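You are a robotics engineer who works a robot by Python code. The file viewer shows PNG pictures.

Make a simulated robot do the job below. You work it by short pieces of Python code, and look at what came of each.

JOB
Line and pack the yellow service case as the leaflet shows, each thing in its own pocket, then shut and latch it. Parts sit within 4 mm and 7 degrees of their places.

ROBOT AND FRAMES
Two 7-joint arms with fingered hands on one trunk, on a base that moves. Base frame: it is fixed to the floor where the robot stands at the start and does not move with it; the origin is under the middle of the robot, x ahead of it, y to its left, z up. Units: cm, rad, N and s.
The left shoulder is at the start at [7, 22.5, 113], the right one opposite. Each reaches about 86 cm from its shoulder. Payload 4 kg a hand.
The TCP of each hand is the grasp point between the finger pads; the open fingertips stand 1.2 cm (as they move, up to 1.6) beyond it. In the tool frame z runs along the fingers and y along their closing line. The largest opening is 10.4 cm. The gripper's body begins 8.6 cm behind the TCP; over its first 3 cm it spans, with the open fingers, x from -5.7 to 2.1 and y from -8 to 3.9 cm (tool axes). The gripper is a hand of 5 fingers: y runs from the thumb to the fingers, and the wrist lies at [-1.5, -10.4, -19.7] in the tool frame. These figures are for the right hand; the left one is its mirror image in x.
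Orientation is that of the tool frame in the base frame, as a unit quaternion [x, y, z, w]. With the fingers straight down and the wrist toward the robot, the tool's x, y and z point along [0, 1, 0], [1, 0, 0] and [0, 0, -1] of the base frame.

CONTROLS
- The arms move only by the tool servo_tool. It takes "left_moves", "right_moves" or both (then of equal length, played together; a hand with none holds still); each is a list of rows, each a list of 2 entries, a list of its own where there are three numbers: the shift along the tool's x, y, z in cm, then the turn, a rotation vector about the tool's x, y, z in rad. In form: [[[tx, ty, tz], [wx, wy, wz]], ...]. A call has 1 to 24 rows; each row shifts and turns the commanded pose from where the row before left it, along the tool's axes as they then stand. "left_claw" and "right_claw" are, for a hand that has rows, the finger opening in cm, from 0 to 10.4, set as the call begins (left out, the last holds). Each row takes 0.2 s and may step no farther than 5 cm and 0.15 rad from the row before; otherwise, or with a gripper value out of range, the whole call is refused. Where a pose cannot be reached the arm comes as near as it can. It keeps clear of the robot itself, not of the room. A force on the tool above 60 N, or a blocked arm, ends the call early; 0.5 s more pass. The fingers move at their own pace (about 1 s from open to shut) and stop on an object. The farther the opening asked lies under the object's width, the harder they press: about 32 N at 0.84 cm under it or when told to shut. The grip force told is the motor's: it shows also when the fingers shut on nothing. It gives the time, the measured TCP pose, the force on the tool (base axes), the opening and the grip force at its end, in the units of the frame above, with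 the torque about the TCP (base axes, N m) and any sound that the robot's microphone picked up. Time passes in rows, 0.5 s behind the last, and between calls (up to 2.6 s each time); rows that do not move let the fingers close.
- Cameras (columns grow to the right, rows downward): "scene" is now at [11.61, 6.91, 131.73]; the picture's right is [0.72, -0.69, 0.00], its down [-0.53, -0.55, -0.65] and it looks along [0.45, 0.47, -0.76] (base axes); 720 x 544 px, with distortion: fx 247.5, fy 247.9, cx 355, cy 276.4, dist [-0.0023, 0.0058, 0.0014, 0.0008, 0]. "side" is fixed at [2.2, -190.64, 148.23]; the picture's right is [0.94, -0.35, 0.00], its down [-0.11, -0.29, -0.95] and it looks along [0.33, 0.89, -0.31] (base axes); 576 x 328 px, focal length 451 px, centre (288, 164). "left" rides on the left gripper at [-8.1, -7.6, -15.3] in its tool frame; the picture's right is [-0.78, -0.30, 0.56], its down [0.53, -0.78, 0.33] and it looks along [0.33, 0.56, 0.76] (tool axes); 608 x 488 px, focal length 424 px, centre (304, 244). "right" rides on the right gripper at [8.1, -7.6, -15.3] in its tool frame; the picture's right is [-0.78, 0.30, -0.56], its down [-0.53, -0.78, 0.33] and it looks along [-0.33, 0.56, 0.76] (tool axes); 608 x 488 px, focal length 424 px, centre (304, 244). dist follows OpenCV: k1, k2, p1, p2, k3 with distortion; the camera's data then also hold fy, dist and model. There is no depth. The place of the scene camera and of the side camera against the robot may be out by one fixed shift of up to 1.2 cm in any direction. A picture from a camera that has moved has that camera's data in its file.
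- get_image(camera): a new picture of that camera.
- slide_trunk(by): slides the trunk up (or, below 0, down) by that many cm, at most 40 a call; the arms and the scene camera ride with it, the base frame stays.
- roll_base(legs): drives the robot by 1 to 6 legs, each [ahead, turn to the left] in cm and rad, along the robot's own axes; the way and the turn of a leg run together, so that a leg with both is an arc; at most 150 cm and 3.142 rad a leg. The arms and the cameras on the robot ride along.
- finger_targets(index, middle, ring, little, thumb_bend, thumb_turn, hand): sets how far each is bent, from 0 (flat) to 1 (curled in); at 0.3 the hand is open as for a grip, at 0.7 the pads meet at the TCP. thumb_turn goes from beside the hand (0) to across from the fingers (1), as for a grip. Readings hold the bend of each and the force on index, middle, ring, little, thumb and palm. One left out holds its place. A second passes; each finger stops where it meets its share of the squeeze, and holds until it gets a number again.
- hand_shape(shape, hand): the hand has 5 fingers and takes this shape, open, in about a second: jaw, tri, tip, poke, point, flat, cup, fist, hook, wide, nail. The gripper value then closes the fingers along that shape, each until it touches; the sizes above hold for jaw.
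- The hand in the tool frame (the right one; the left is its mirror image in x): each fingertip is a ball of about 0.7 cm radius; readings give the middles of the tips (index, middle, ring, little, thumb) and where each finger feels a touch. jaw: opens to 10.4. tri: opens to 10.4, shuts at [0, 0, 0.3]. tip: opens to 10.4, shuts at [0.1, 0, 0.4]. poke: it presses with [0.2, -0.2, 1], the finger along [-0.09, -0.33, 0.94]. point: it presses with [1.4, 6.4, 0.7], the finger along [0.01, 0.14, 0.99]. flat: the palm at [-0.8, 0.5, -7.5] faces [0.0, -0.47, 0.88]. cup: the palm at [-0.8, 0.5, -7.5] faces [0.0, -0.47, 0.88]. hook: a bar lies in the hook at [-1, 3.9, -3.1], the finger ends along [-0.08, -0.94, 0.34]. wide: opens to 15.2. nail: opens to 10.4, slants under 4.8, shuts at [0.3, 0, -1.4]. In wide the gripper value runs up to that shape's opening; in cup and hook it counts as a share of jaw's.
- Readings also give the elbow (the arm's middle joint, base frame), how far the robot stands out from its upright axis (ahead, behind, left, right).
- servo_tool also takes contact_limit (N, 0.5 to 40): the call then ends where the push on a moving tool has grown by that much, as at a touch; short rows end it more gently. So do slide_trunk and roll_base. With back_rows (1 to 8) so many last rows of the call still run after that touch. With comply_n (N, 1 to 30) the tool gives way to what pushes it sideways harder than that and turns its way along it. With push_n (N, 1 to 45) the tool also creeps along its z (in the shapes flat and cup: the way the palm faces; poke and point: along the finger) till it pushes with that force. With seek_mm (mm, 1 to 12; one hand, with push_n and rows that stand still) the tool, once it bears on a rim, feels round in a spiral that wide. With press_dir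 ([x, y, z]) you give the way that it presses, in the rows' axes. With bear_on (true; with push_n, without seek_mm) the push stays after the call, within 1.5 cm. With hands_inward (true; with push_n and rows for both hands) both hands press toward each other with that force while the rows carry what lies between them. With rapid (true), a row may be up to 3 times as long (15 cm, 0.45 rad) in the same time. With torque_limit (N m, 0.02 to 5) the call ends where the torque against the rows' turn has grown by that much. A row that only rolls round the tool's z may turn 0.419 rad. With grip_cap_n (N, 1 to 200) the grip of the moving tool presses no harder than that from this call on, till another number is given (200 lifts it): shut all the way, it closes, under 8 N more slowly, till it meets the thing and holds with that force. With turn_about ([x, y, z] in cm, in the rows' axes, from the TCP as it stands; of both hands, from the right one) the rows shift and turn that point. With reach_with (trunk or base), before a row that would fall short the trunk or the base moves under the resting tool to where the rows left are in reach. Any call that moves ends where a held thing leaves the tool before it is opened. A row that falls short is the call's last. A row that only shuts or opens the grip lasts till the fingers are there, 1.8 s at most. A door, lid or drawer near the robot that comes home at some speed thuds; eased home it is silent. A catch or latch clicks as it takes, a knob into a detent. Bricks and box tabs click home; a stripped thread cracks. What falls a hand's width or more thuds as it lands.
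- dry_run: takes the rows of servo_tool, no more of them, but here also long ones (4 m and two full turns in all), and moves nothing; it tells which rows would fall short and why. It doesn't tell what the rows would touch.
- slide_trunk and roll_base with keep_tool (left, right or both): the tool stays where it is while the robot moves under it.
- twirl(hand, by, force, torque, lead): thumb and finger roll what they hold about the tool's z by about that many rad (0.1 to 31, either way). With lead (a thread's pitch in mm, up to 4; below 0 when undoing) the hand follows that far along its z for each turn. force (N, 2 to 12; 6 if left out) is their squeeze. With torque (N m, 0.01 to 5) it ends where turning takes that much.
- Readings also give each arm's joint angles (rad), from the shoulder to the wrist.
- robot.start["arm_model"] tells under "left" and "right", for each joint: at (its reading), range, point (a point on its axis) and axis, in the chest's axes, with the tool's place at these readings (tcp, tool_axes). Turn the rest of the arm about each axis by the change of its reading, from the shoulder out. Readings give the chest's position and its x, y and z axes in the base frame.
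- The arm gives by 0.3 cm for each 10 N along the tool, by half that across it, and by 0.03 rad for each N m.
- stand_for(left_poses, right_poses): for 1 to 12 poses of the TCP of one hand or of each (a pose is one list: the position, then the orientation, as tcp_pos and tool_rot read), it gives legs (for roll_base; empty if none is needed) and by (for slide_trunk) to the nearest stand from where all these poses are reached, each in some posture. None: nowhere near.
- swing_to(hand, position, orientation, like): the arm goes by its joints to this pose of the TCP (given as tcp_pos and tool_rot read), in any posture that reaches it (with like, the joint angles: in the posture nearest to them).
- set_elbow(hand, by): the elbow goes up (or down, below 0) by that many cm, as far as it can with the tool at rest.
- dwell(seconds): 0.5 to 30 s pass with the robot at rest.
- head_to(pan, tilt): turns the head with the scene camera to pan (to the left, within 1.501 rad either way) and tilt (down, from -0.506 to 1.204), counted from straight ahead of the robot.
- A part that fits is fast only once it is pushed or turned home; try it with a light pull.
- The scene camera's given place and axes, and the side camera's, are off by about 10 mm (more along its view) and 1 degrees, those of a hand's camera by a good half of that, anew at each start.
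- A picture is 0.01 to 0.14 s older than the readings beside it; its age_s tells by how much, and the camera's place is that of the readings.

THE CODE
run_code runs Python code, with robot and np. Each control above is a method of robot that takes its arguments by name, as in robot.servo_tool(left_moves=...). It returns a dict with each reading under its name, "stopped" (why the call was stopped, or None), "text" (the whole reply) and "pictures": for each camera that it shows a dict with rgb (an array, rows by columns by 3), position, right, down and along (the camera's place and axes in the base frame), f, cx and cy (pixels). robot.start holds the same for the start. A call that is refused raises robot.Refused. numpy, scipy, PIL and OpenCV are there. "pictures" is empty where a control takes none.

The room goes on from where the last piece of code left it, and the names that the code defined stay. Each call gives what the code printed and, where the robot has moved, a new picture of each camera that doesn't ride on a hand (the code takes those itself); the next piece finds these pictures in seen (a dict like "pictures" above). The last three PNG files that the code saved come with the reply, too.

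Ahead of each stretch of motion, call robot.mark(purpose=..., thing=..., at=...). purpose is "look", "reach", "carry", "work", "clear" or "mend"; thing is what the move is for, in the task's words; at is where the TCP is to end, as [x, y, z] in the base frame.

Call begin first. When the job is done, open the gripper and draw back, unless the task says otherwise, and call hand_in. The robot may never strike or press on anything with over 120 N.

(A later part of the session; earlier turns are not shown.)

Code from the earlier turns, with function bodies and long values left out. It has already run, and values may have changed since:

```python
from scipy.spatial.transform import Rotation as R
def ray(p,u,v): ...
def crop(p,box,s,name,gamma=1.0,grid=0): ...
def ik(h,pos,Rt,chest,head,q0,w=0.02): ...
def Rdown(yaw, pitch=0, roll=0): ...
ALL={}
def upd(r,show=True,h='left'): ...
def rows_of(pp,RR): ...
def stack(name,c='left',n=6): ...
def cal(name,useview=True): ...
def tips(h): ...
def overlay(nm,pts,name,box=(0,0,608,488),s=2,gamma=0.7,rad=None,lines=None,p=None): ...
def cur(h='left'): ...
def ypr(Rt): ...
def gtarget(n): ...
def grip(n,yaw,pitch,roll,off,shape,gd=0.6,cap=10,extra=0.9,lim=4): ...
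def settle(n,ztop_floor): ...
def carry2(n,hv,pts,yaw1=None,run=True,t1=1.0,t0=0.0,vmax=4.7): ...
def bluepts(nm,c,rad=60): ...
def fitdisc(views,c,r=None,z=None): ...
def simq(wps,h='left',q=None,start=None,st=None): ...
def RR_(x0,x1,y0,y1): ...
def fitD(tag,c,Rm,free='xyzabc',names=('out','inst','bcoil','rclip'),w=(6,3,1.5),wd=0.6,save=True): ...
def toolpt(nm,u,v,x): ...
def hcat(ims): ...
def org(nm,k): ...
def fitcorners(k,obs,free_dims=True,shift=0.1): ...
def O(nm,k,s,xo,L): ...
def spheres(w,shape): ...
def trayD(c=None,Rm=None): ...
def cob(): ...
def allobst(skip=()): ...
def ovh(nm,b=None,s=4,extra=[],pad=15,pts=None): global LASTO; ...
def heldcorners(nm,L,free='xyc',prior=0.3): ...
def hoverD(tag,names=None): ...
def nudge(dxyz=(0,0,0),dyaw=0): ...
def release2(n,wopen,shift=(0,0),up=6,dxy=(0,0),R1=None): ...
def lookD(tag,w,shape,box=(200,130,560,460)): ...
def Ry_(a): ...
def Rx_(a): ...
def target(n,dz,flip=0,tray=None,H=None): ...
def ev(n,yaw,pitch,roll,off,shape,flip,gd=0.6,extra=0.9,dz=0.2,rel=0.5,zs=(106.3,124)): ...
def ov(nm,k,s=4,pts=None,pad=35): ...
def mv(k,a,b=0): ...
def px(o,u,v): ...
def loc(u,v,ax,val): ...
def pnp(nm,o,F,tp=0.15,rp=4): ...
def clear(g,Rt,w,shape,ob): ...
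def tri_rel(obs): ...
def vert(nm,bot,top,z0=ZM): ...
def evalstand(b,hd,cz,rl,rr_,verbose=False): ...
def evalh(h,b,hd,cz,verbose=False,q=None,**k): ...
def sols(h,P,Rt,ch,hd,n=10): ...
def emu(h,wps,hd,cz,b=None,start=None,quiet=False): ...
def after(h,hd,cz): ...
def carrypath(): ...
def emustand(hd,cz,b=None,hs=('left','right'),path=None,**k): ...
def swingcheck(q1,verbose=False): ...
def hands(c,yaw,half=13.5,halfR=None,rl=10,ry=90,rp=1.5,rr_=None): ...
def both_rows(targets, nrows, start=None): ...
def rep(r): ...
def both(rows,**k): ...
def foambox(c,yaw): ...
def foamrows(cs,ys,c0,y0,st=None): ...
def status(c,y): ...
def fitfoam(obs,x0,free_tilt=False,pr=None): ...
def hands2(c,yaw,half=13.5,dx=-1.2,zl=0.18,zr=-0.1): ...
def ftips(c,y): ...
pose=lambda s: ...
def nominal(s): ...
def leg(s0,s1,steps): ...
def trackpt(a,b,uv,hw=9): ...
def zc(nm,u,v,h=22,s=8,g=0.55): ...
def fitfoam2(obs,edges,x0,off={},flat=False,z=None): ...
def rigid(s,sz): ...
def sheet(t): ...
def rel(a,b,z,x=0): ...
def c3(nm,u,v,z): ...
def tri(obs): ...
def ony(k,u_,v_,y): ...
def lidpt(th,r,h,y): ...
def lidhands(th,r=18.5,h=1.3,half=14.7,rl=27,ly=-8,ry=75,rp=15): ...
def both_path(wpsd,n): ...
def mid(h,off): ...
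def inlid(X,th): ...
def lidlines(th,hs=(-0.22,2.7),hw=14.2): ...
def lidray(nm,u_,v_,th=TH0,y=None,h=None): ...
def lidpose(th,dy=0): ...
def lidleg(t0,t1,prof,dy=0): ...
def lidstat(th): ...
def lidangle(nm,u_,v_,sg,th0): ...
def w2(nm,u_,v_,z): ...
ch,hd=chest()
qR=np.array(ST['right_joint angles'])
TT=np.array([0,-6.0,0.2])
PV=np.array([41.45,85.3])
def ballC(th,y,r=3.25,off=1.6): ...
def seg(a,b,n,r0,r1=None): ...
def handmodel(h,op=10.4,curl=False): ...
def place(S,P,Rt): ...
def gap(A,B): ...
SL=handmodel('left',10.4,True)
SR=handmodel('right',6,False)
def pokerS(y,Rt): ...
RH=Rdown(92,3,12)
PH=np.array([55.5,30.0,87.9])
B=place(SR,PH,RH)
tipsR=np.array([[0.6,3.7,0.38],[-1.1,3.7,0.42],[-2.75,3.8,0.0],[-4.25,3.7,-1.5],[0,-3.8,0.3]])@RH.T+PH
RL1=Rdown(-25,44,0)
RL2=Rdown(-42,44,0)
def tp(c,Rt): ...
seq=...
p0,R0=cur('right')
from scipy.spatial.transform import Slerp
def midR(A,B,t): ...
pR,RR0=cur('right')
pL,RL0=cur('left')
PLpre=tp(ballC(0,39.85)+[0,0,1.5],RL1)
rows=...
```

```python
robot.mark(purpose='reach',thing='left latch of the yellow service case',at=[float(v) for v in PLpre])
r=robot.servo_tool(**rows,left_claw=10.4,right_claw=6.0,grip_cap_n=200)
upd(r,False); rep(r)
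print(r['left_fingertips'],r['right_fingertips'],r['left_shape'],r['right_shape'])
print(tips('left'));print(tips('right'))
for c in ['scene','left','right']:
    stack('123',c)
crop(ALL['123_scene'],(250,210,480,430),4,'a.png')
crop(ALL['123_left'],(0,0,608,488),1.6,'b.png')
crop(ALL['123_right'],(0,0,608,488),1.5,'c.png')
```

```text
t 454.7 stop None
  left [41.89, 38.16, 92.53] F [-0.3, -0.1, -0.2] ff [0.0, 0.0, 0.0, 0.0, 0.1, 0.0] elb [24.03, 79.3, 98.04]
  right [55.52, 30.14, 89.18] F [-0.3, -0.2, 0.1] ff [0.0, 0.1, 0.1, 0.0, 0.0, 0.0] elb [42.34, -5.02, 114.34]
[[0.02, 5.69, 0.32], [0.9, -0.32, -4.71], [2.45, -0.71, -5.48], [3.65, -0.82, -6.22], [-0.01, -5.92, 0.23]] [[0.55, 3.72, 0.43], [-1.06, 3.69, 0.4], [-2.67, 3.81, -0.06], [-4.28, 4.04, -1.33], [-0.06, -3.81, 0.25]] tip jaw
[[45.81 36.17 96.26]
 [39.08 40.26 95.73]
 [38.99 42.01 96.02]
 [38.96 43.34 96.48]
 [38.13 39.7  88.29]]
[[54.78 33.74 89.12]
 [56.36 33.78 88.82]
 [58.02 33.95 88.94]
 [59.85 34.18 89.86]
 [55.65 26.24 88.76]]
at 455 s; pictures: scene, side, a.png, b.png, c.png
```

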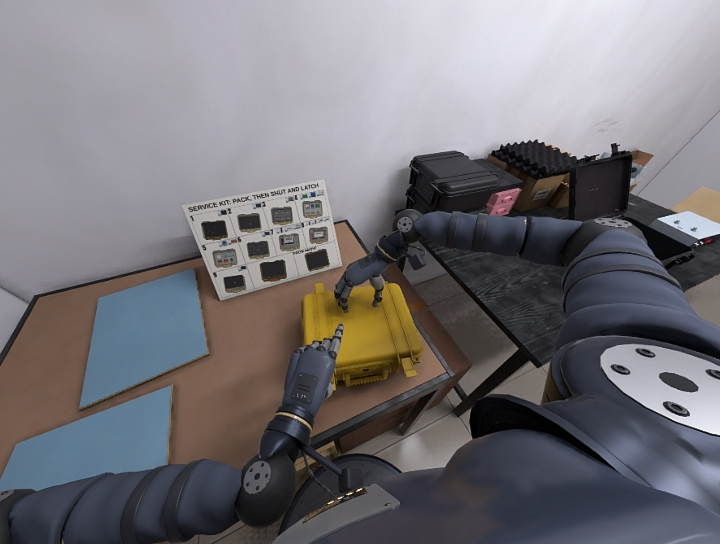

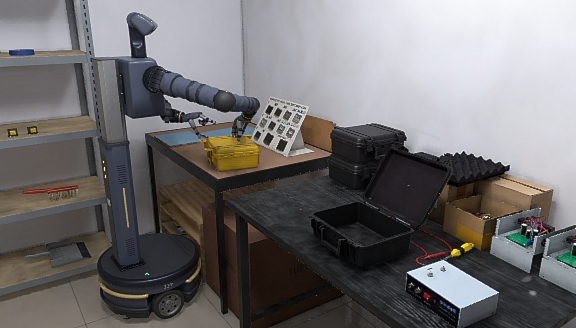

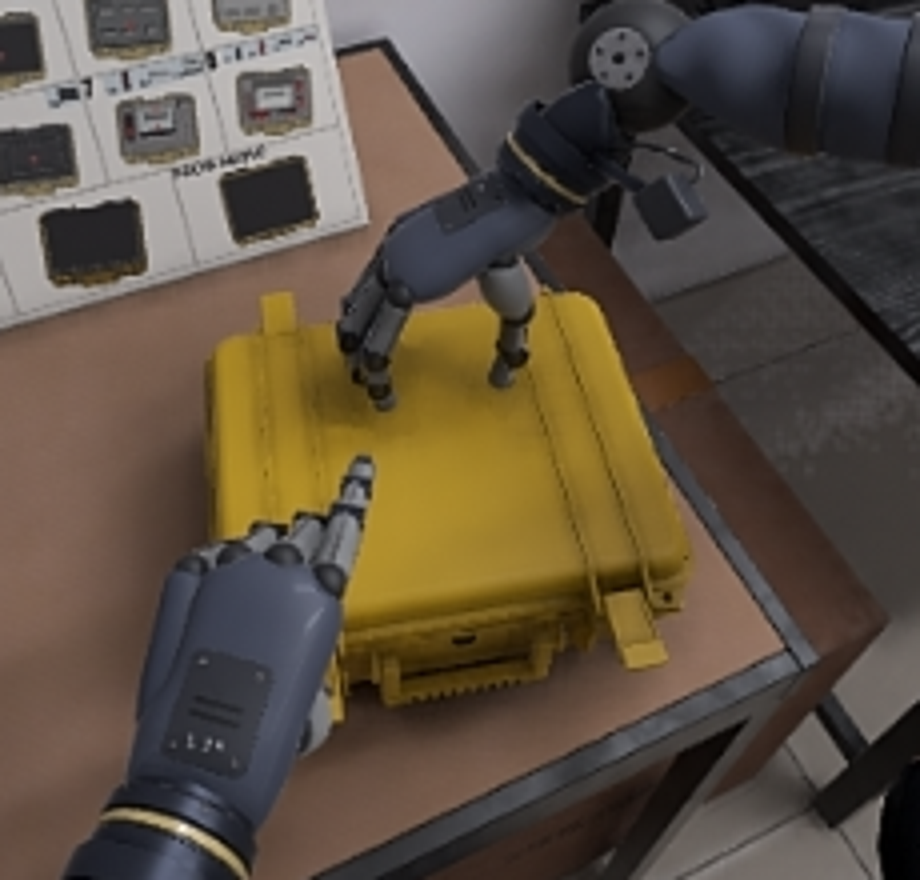

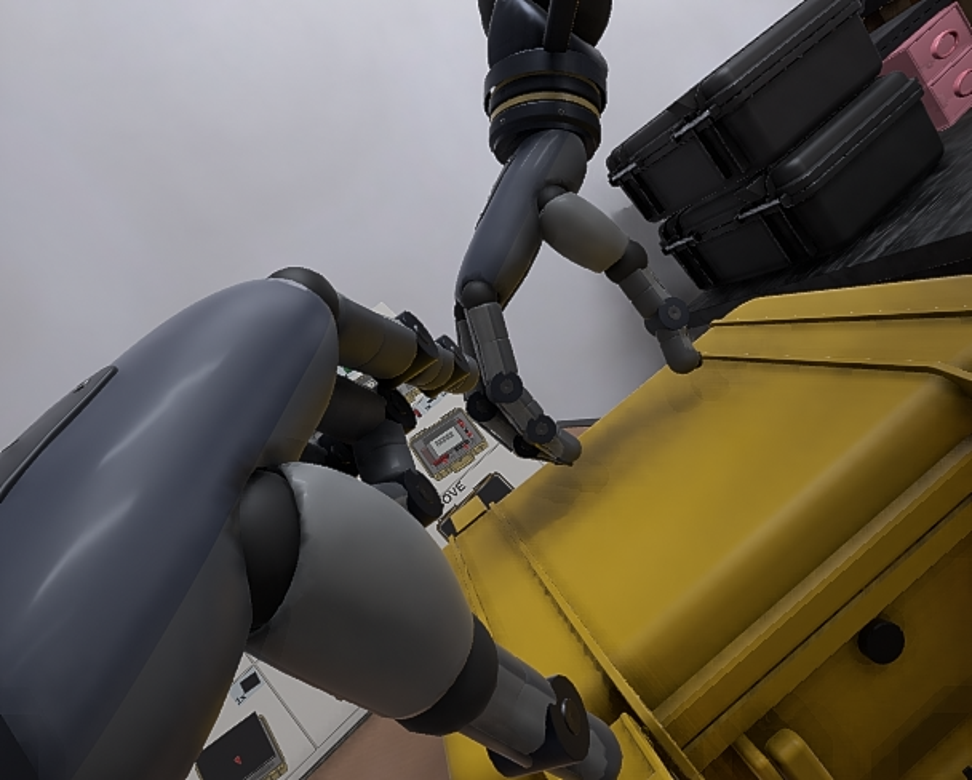

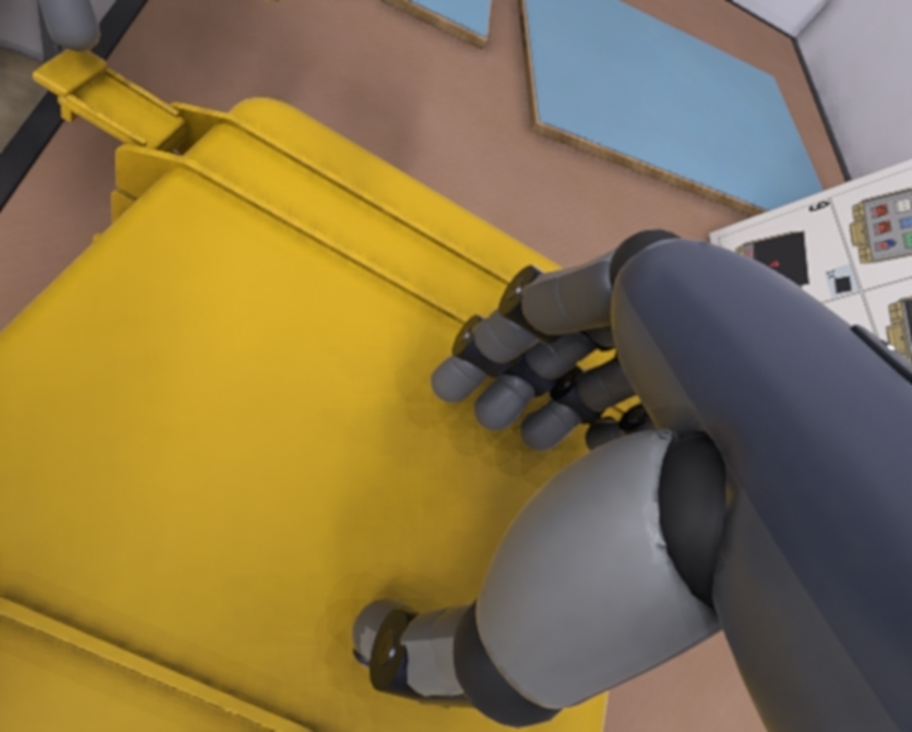

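```python
def latchpts(y,th=0):
    t=np.radians(th); u=np.array([-np.cos(t),-np.sin(t)]); n=np.array([-np.sin(t),np.cos(t)])
    out=[]
    for r_,o,s in [(2.8,.9,-1),(4.05,.9,-1),(4.05,.9,1),(2.8,.9,1),(-.35,.5,1),(-.35,.5,-1)]:
        c=PV+r_*u+o*n; out.append([c[0],y+s*1.17,c[1]])
    return np.array(out)
pts=np.vstack([latchpts(39.85),tips('left')[4:5]])
overlay('123_right',pts,'a.png',(0,0,180,150),6,1.0,3,False)
overlay('123_left',pts,'b.png',(300,370,500,488),5,1.0,3,False)
overlay('122_left',pts[:6],'c.png',(420,370,570,488),6,1.0,3,False)
```

```text
at 455 s; pictures: a.png, b.png, c.png
```

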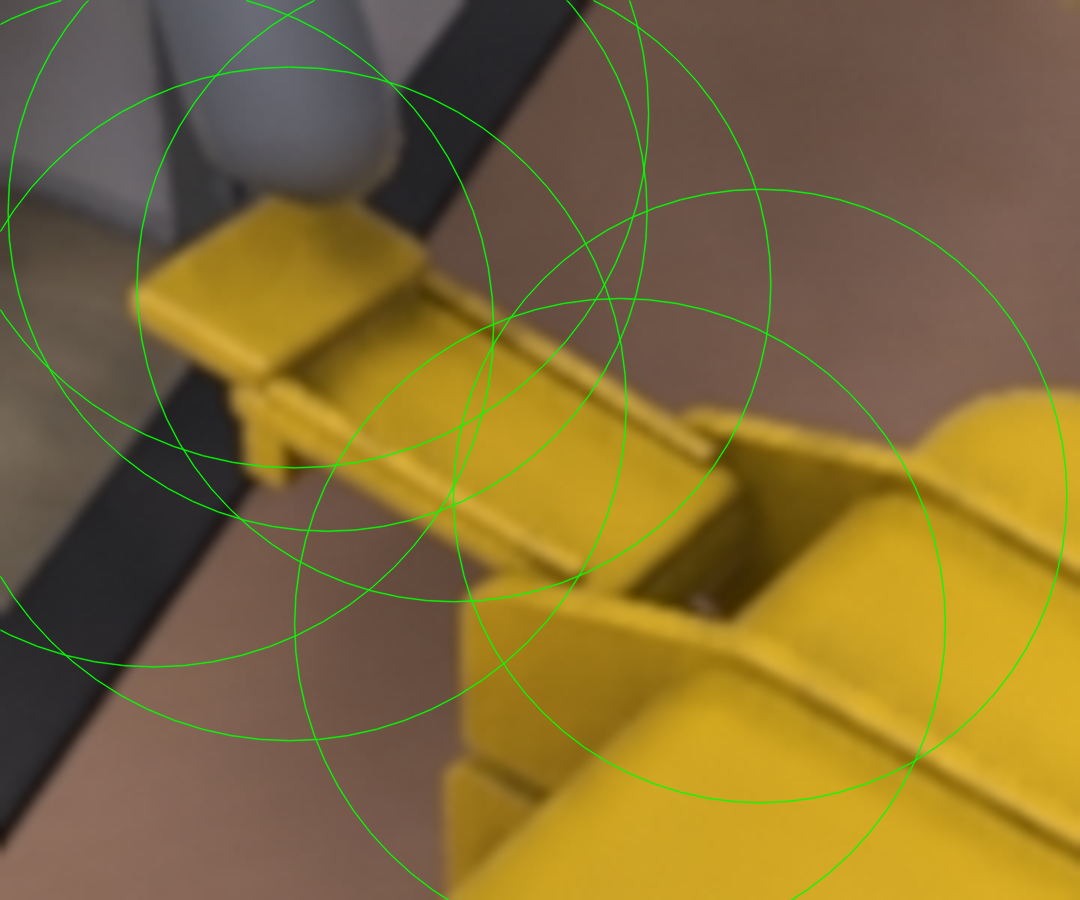

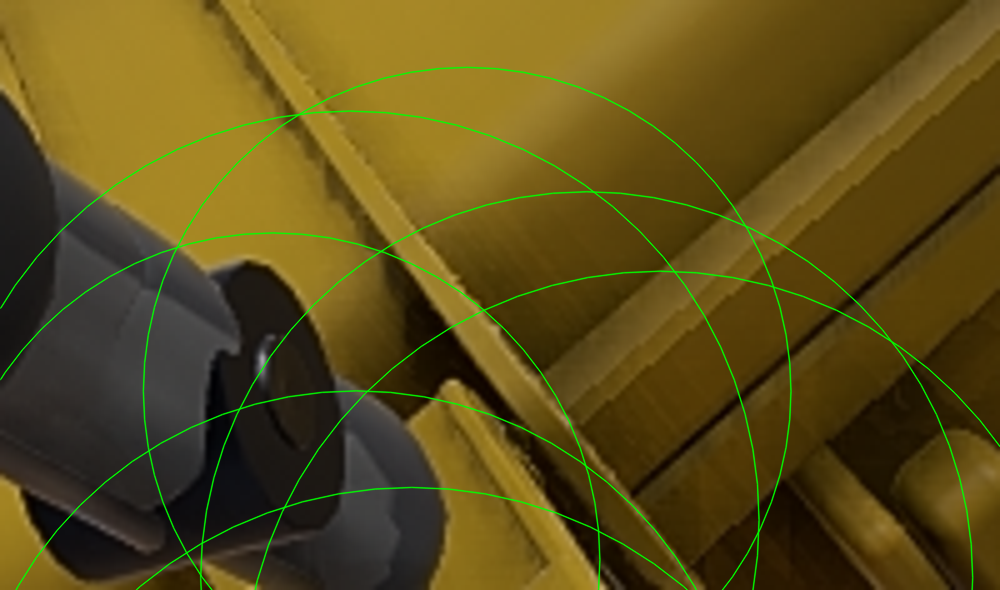

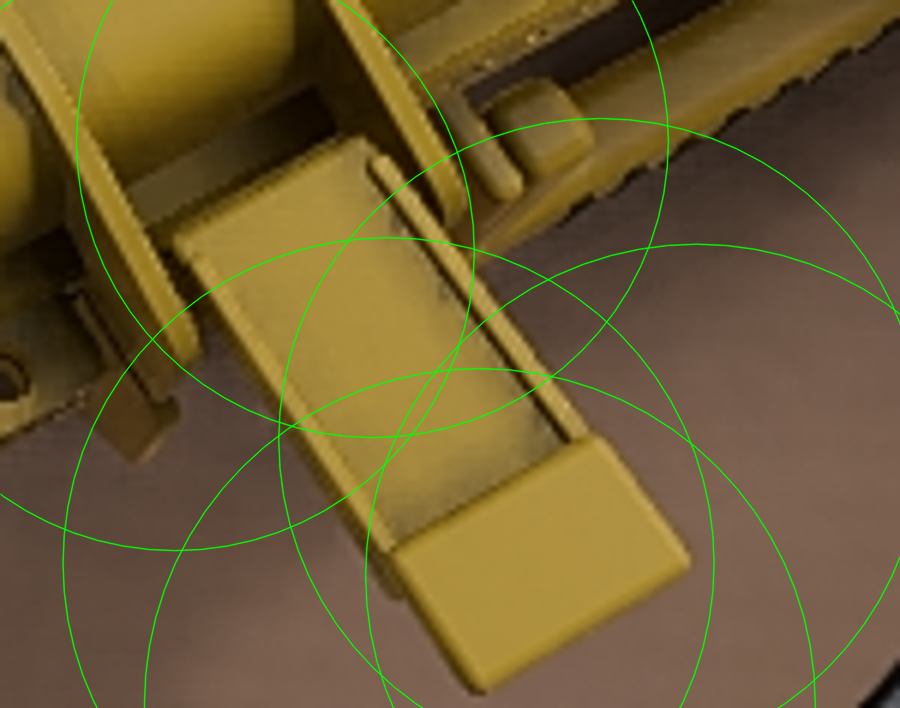

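```python
robot.mark(purpose='work',thing='lid of the yellow service case (hold it down for latching)',at=[55.5,30.0,87.3])
pR,RR_=cur('right')
dn=(RR_.T@np.array([0,0,-1.0]))
rows=[[list(map(float,dn*d)),[0,0,0]] for d in (0.5,0.5,0.35,0.25,0.2,0.2)]
r=robot.servo_tool(right_moves=rows,contact_limit=3)
upd(r,False); rep(r); print(tips('right'))
r=robot.servo_tool(right_moves=[[[0,0,0],[0,0,0]]]*5,push_n=18,press_dir=list(map(float,dn)),bear_on=True)
upd(r,False); rep(r); print(tips('right'))
print([l for l in r['text'].split('\n') if any(w in l for w in ('heard','push','bear','stay'))])
```

```text
t 455.9 stop stopped in row 4 (right hand): the force on the tool changed by as much as was asked; the commanded pose now lies on the row's line, as far along as the tool got
  left [41.92, 38.18, 92.53] F [-0.4, -0.6, -0.1] ff [0.0, 0.0, 0.1, 0.0, 0.0, 0.0] elb [24.03, 79.3, 98.04]
  right [55.57, 30.1, 88.36] F [0.1, -1.1, 1.7] ff [0.0, 0.0, 0.1, 0.0, 0.8, 0.0] elb [42.48, -4.86, 113.93]
[[54.92 33.81 88.26]
 [56.5  33.85 87.96]
 [58.16 34.02 88.08]
 [59.99 34.26 89.  ]
 [55.79 26.32 87.92]]
t 457.1 stop None
  left [41.74, 38.05, 92.66] F [0.6, -0.4, 0.3] ff [0.1, 0.0, 0.0, 0.1, 0.0, 0.1] elb [24.03, 79.3, 98.04]
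  right [55.71, 30.22, 88.39] F [0.1, -0.5, 18.7] ff [0.0, 0.1, 0.0, 0.0, 18.5, 0.0] elb [42.69, -4.39, 114.17]
[[54.88 33.99 88.09]
 [56.46 34.02 87.8 ]
 [58.13 34.19 87.93]
 [59.95 34.44 88.86]
 [55.53 26.44 87.86]]
[]
at 457 s; pictures: scene, side
```

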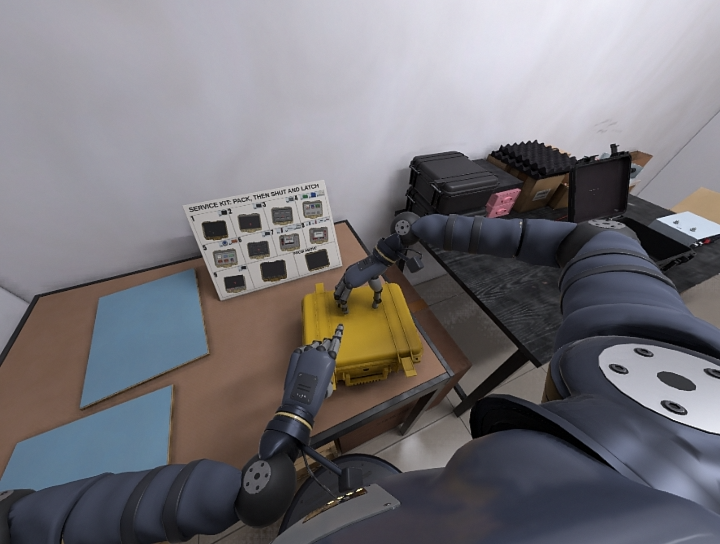

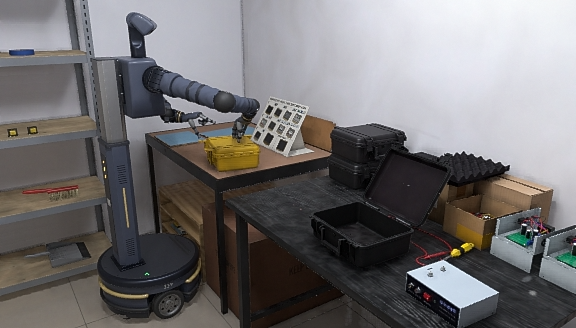

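```python
for c in ['left','right']:
    stack('124',c)
crop(ALL['124_right'],(0,0,240,180),4.5,'a.png',1.0,20)
crop(ALL['122_left'],(370,330,570,488),5.5,'b.png',1.0,20)
crop(ALL['124_left'],(160,150,400,400),4,'c.png',0.7,20)
for nm,uv,y in [('123_right',(122.5,106.7),38.3),('123_right',(79.2,99.2),38.3),('123_right',(152.5,77.5),41.4),('123_right',(115.8,69.2),41.4)]:
    o,d=ray(cal(nm),*uv) if isinstance(ray(cal(nm),*uv),tuple) else (np.array(cal(nm)['position']),ray(cal(nm),*uv))
    t=(y-o[1])/d[1]; print(o+t*d)
```

```text
[43.12 38.3  86.79]
[40.67 38.3  85.58]
[43.13 41.4  86.81]
[40.91 41.4  85.92]
at 457 s; pictures: a.png, b.png, c.png
```

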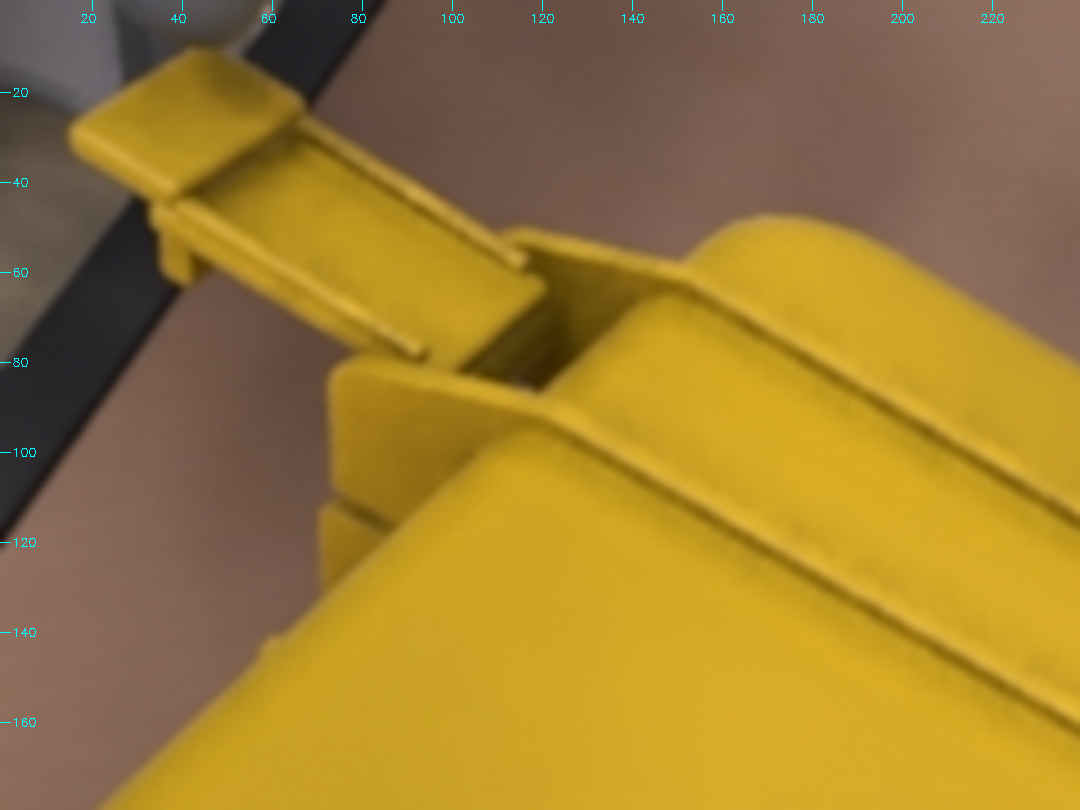

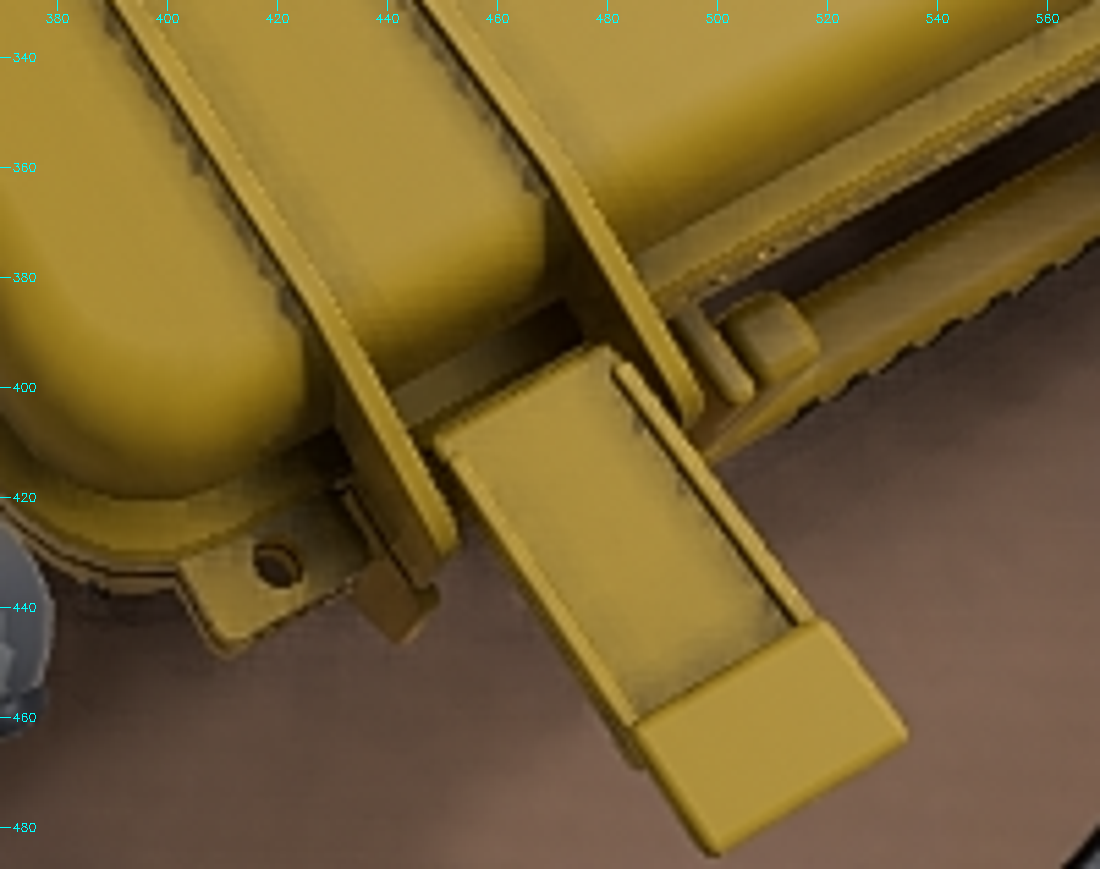

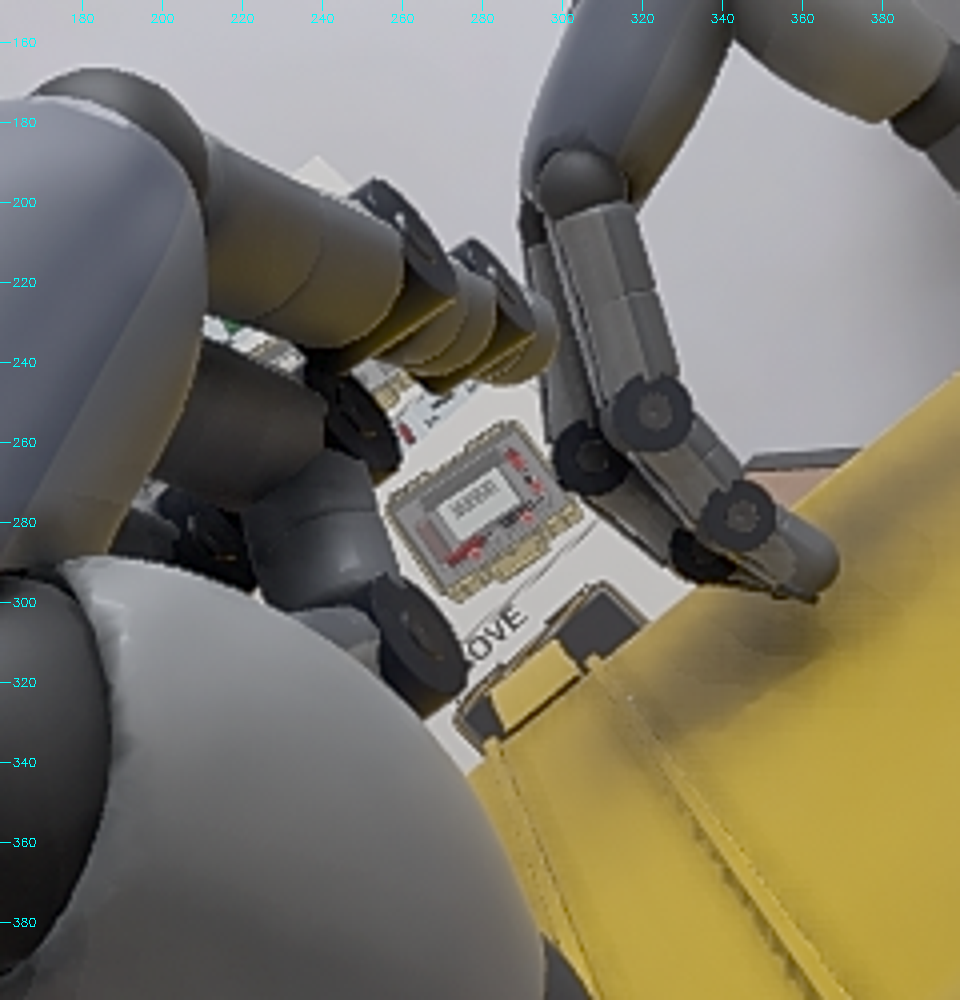

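```python
c=cal('124_left')
pL,RL_=cur('left')
def rayo(nm,u,v):
    q_=ray(cal(nm),u,v)
    return q_ if isinstance(q_,tuple) else (np.array(cal(nm)['position']),q_)
for uv in [(262,312),(270,326),(250,252)]:
    o,d=rayo('124_left',*uv); ot=RL_.T@(o-pL); dt=RL_.T@d
    for xt in (0.1,0.5):
        t=(xt-ot[0])/dt[0]; X=ot+t*dt
        print(uv,xt,X,'world at end',RL1@X+tp(ballC(90,39.85),RL1))
print(cur('left')[0], PLpre, tips('left')[4])
```

```text
(262, 312) 0.1 [ 0.1   0.02 -3.65] world at end [41.39 39.24 89.  ]
(262, 312) 0.5 [ 0.5   0.39 -3.05] world at end [42.18 39.32 88.83]
(270, 326) 0.1 [ 0.1  -0.52 -3.38] world at end [41.22 39.32 88.43]
(270, 326) 0.5 [ 0.5  -0.18 -2.77] world at end [41.99 39.4  88.23]
(250, 252) 0.1 [ 0.1   3.01 -3.35] world at end [43.53 38.24 90.86]
(250, 252) 0.5 [ 0.5   3.52 -2.74] world at end [44.42 38.27 90.78]
[41.76 38.03 92.57] [41.99 38.08 92.71] [38.02 39.76 88.31]
at 457 s; pictures: none, as the robot has not moved
```

```python
TT=np.array([-0.01,-5.92,0.23])
def sweep_rows(p_start,Rt,y,over=0.8,dx=0,dz=0):
    cs=[ballC(0,y,3.25,1.7)+[0,0,0.55]]+[ballC(t,y,3.25,1.7) for t in (0,9,18,27,36,45,54,62,69,75,80,84,87,90)]
    e=cs[-1]
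    cs+=[e+[d,0,0] for d in np.arange(0.2,over+0.01,0.2)]
    P=[tp(c+[dx,0,dz],Rt) for c in cs]
    return rows_of([p_start]+P,[Rt]*(len(P)+1)),P
ps=np.array([41.85,38.12,92.58])
rows,P=sweep_rows(ps,RL1,39.85)
print(len(rows),np.linalg.norm(np.array(rows)[:,0],axis=1).round(2))
print(robot.dry_run(left_moves=rows)['text'][:300])
robot.mark(purpose='work',thing='left latch of the yellow service case',at=[float(v) for v in P[-3]])
r=robot.servo_tool(left_moves=rows,contact_limit=18)
upd(r,False); rep(r); print(tips('left')[4], r.get('left_touch'))
print([l for l in r['text'].split('\n') if any(w in l for w in ('heard','push','bear','stay'))])
for c in ['scene','left','right']:
    stack('125',c)
crop(ALL['125_right'],(0,0,240,180),4.5,'a.png',1.0,20)
crop(ALL['125_left'],(0,0,608,488),1.7,'b.png',0.8)
crop(ALL['125_scene'],(280,270,440,420),5,'c.png')
```

```text
19 [0.76 0.55 0.58 0.58 0.58 0.58 0.58 0.58 0.51 0.45 0.38 0.32 0.26 0.19 0.19 0.2  0.2  0.2  0.2 ]
every row is in reach
left fingertips at the last pose, as now bent (base frame): [[48.2, 36.3, 90.0], [41.5, 40.4, 89.4], [41.4, 42.2, 89.8], [41.4, 43.5, 90.2], [40.6, 39.8, 82.1]]
t 461.7 stop None
  left [43.95, 38.19, 86.5] F [-4.5, -0.5, 0.6] ff [0.1, 0.1, 0.1, 0.1, 4.6, 0.0] elb [23.26, 79.03, 97.2]
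  right [55.48, 30.2, 88.22] F [0.1, -1.2, 16.7] ff [0.0, 0.1, 0.0, 0.0, 16.7, 0.1] elb [42.54, -4.19, 114.11]
[39.64 39.85 82.18] [None, None, None, None, [0.07, -5.77, 0.42]]
['heard: click']
at 462 s; pictures: scene, side, a.png, b.png, c.png
```

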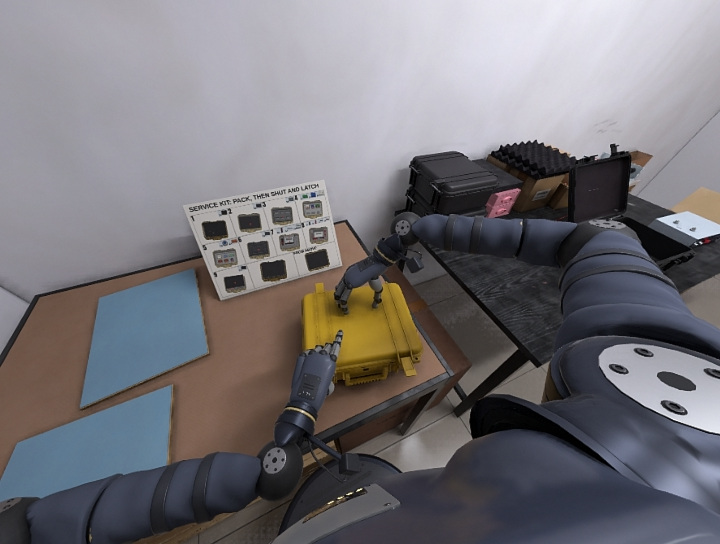

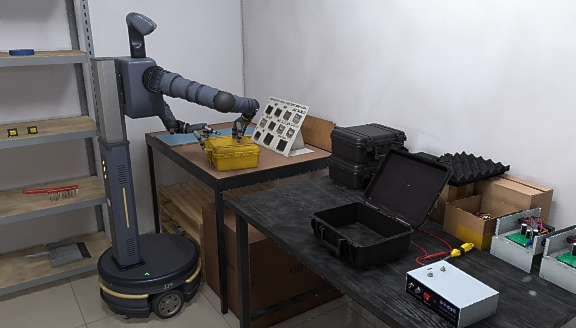

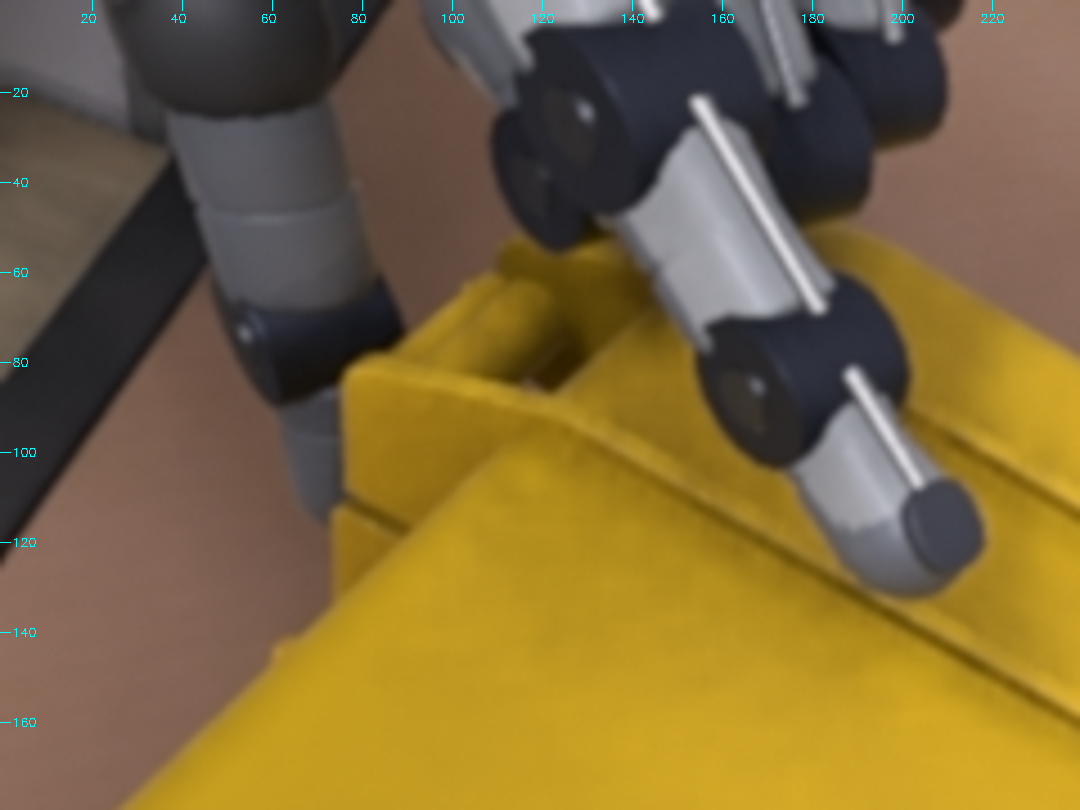

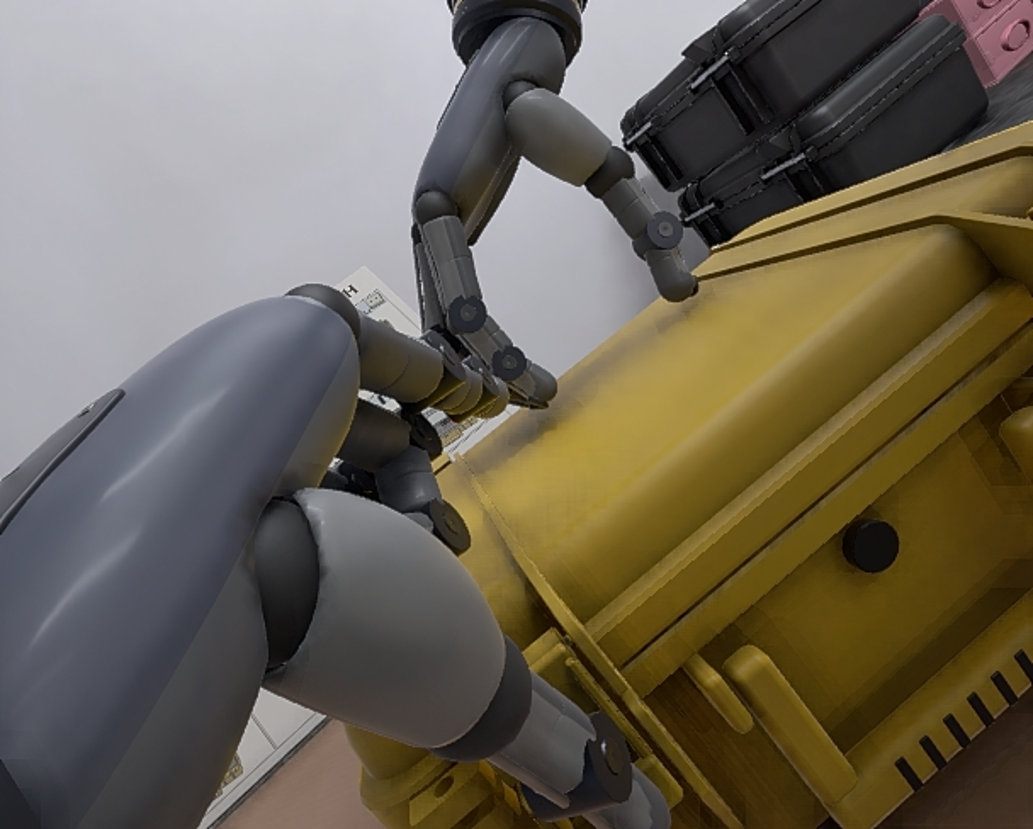

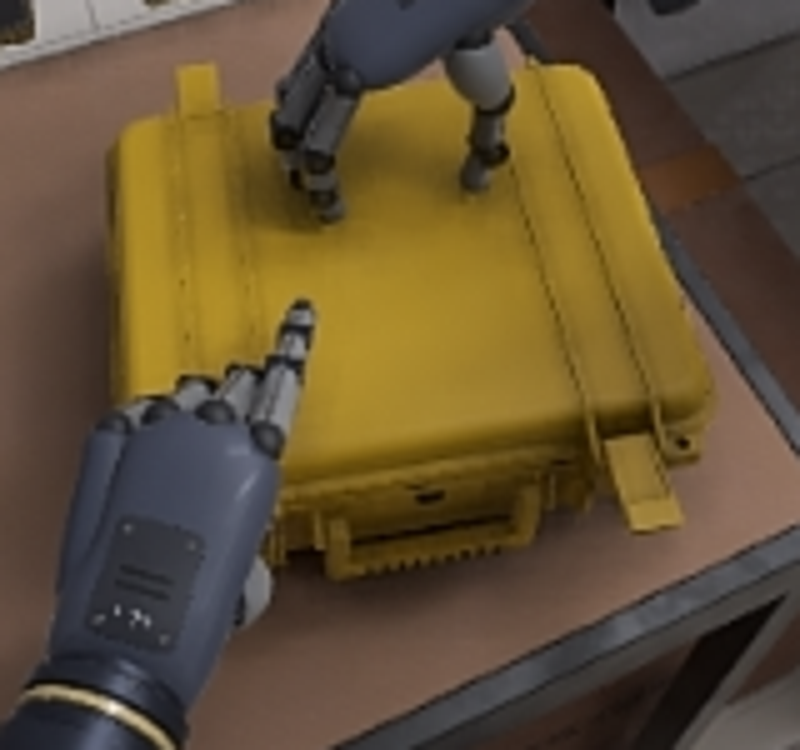

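```python
print(r['left_fingertips'][4], r['left_bend'])
overlay('125_left',latchpts(39.85,90),'a.png',(280,340,460,488),6,0.7,0.05,False)
overlay('125_left',latchpts(39.85,82),'b.png',(280,340,460,488),6,0.7,0.05,False)
```

```text
[-0.11, -6.2, -0.01] [0.31, 0.93, 0.95, 0.96, 0.13, 0.96]
at 462 s; pictures: a.png, b.png
```

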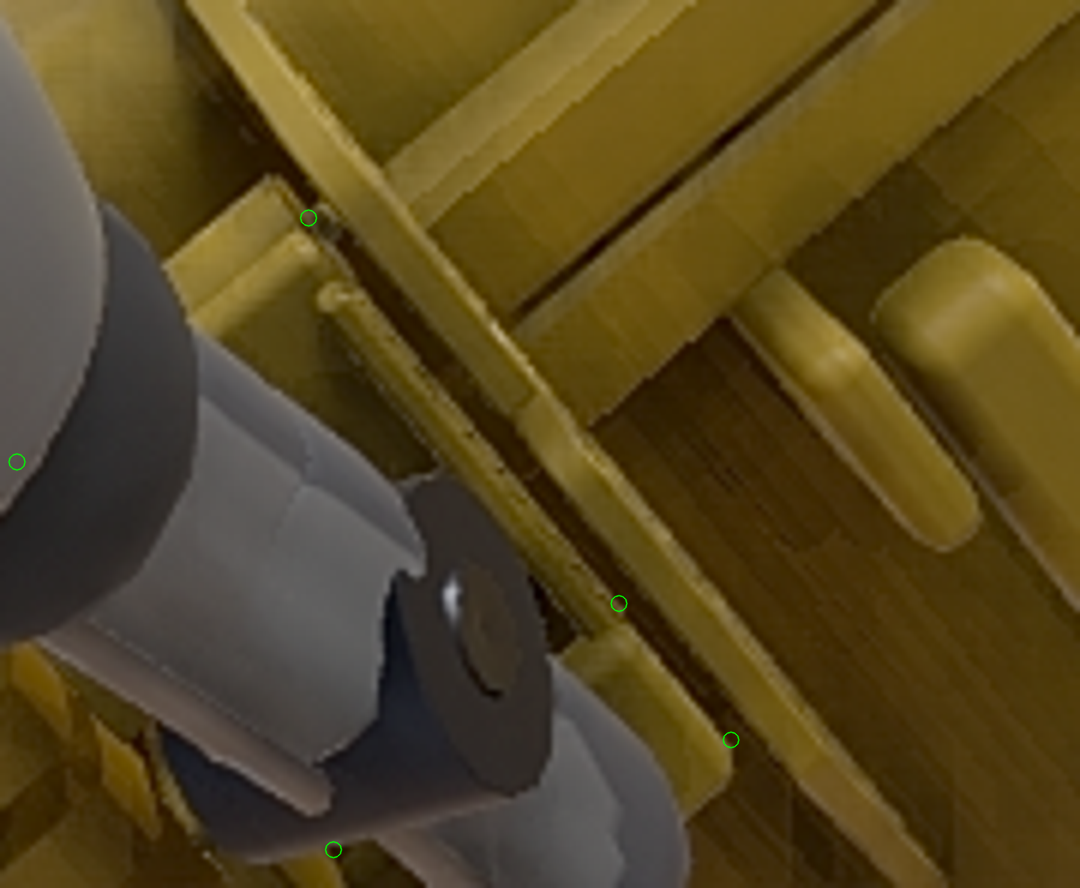

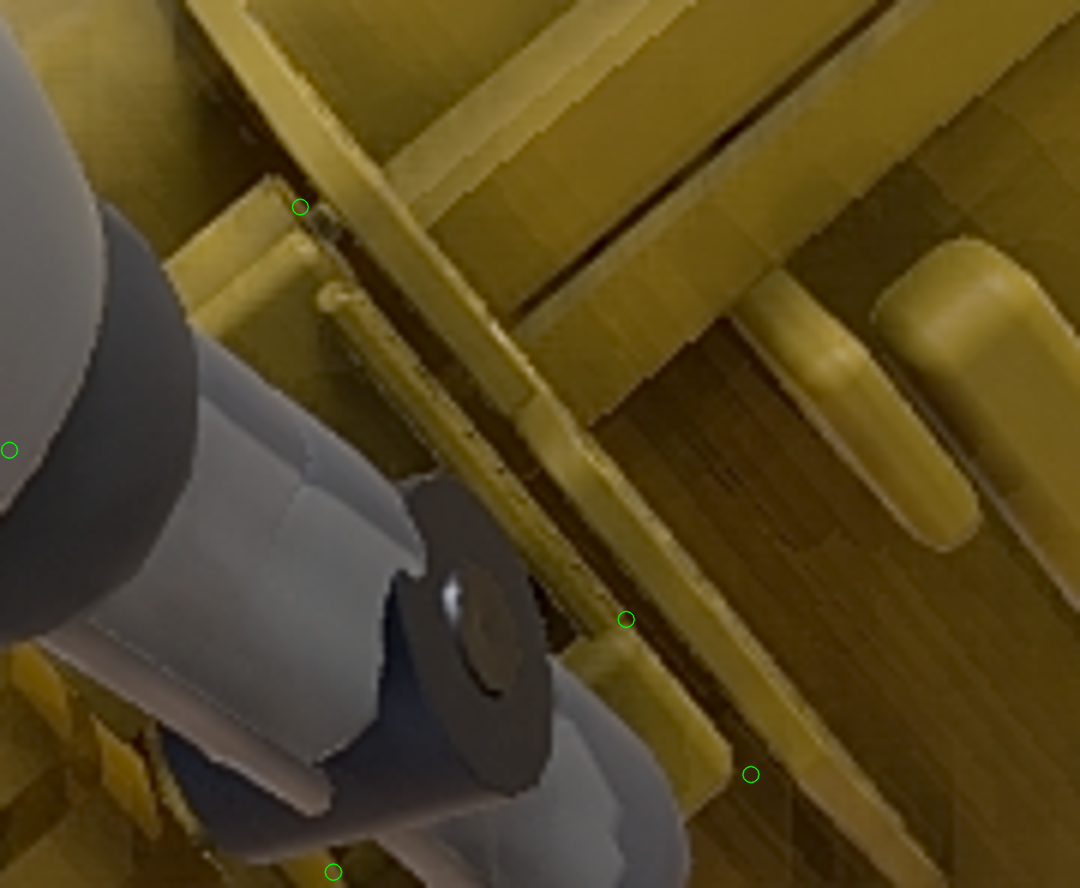

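```python
overlay('122_right',latchpts(22.45,0),'a.png',(30,110,170,230),7,1.0,0.05,False)
overlay('125_scene',np.vstack([latchpts(22.45,0)]),'b.png',(385,340,430,385),18,1.0,0.05,False)
overlay('122_scene',np.vstack([latchpts(22.45,0)]),'c.png',(385,340,430,385),18,1.0,0.05,False)
```

```text
at 462 s; pictures: a.png, b.png, c.png
```

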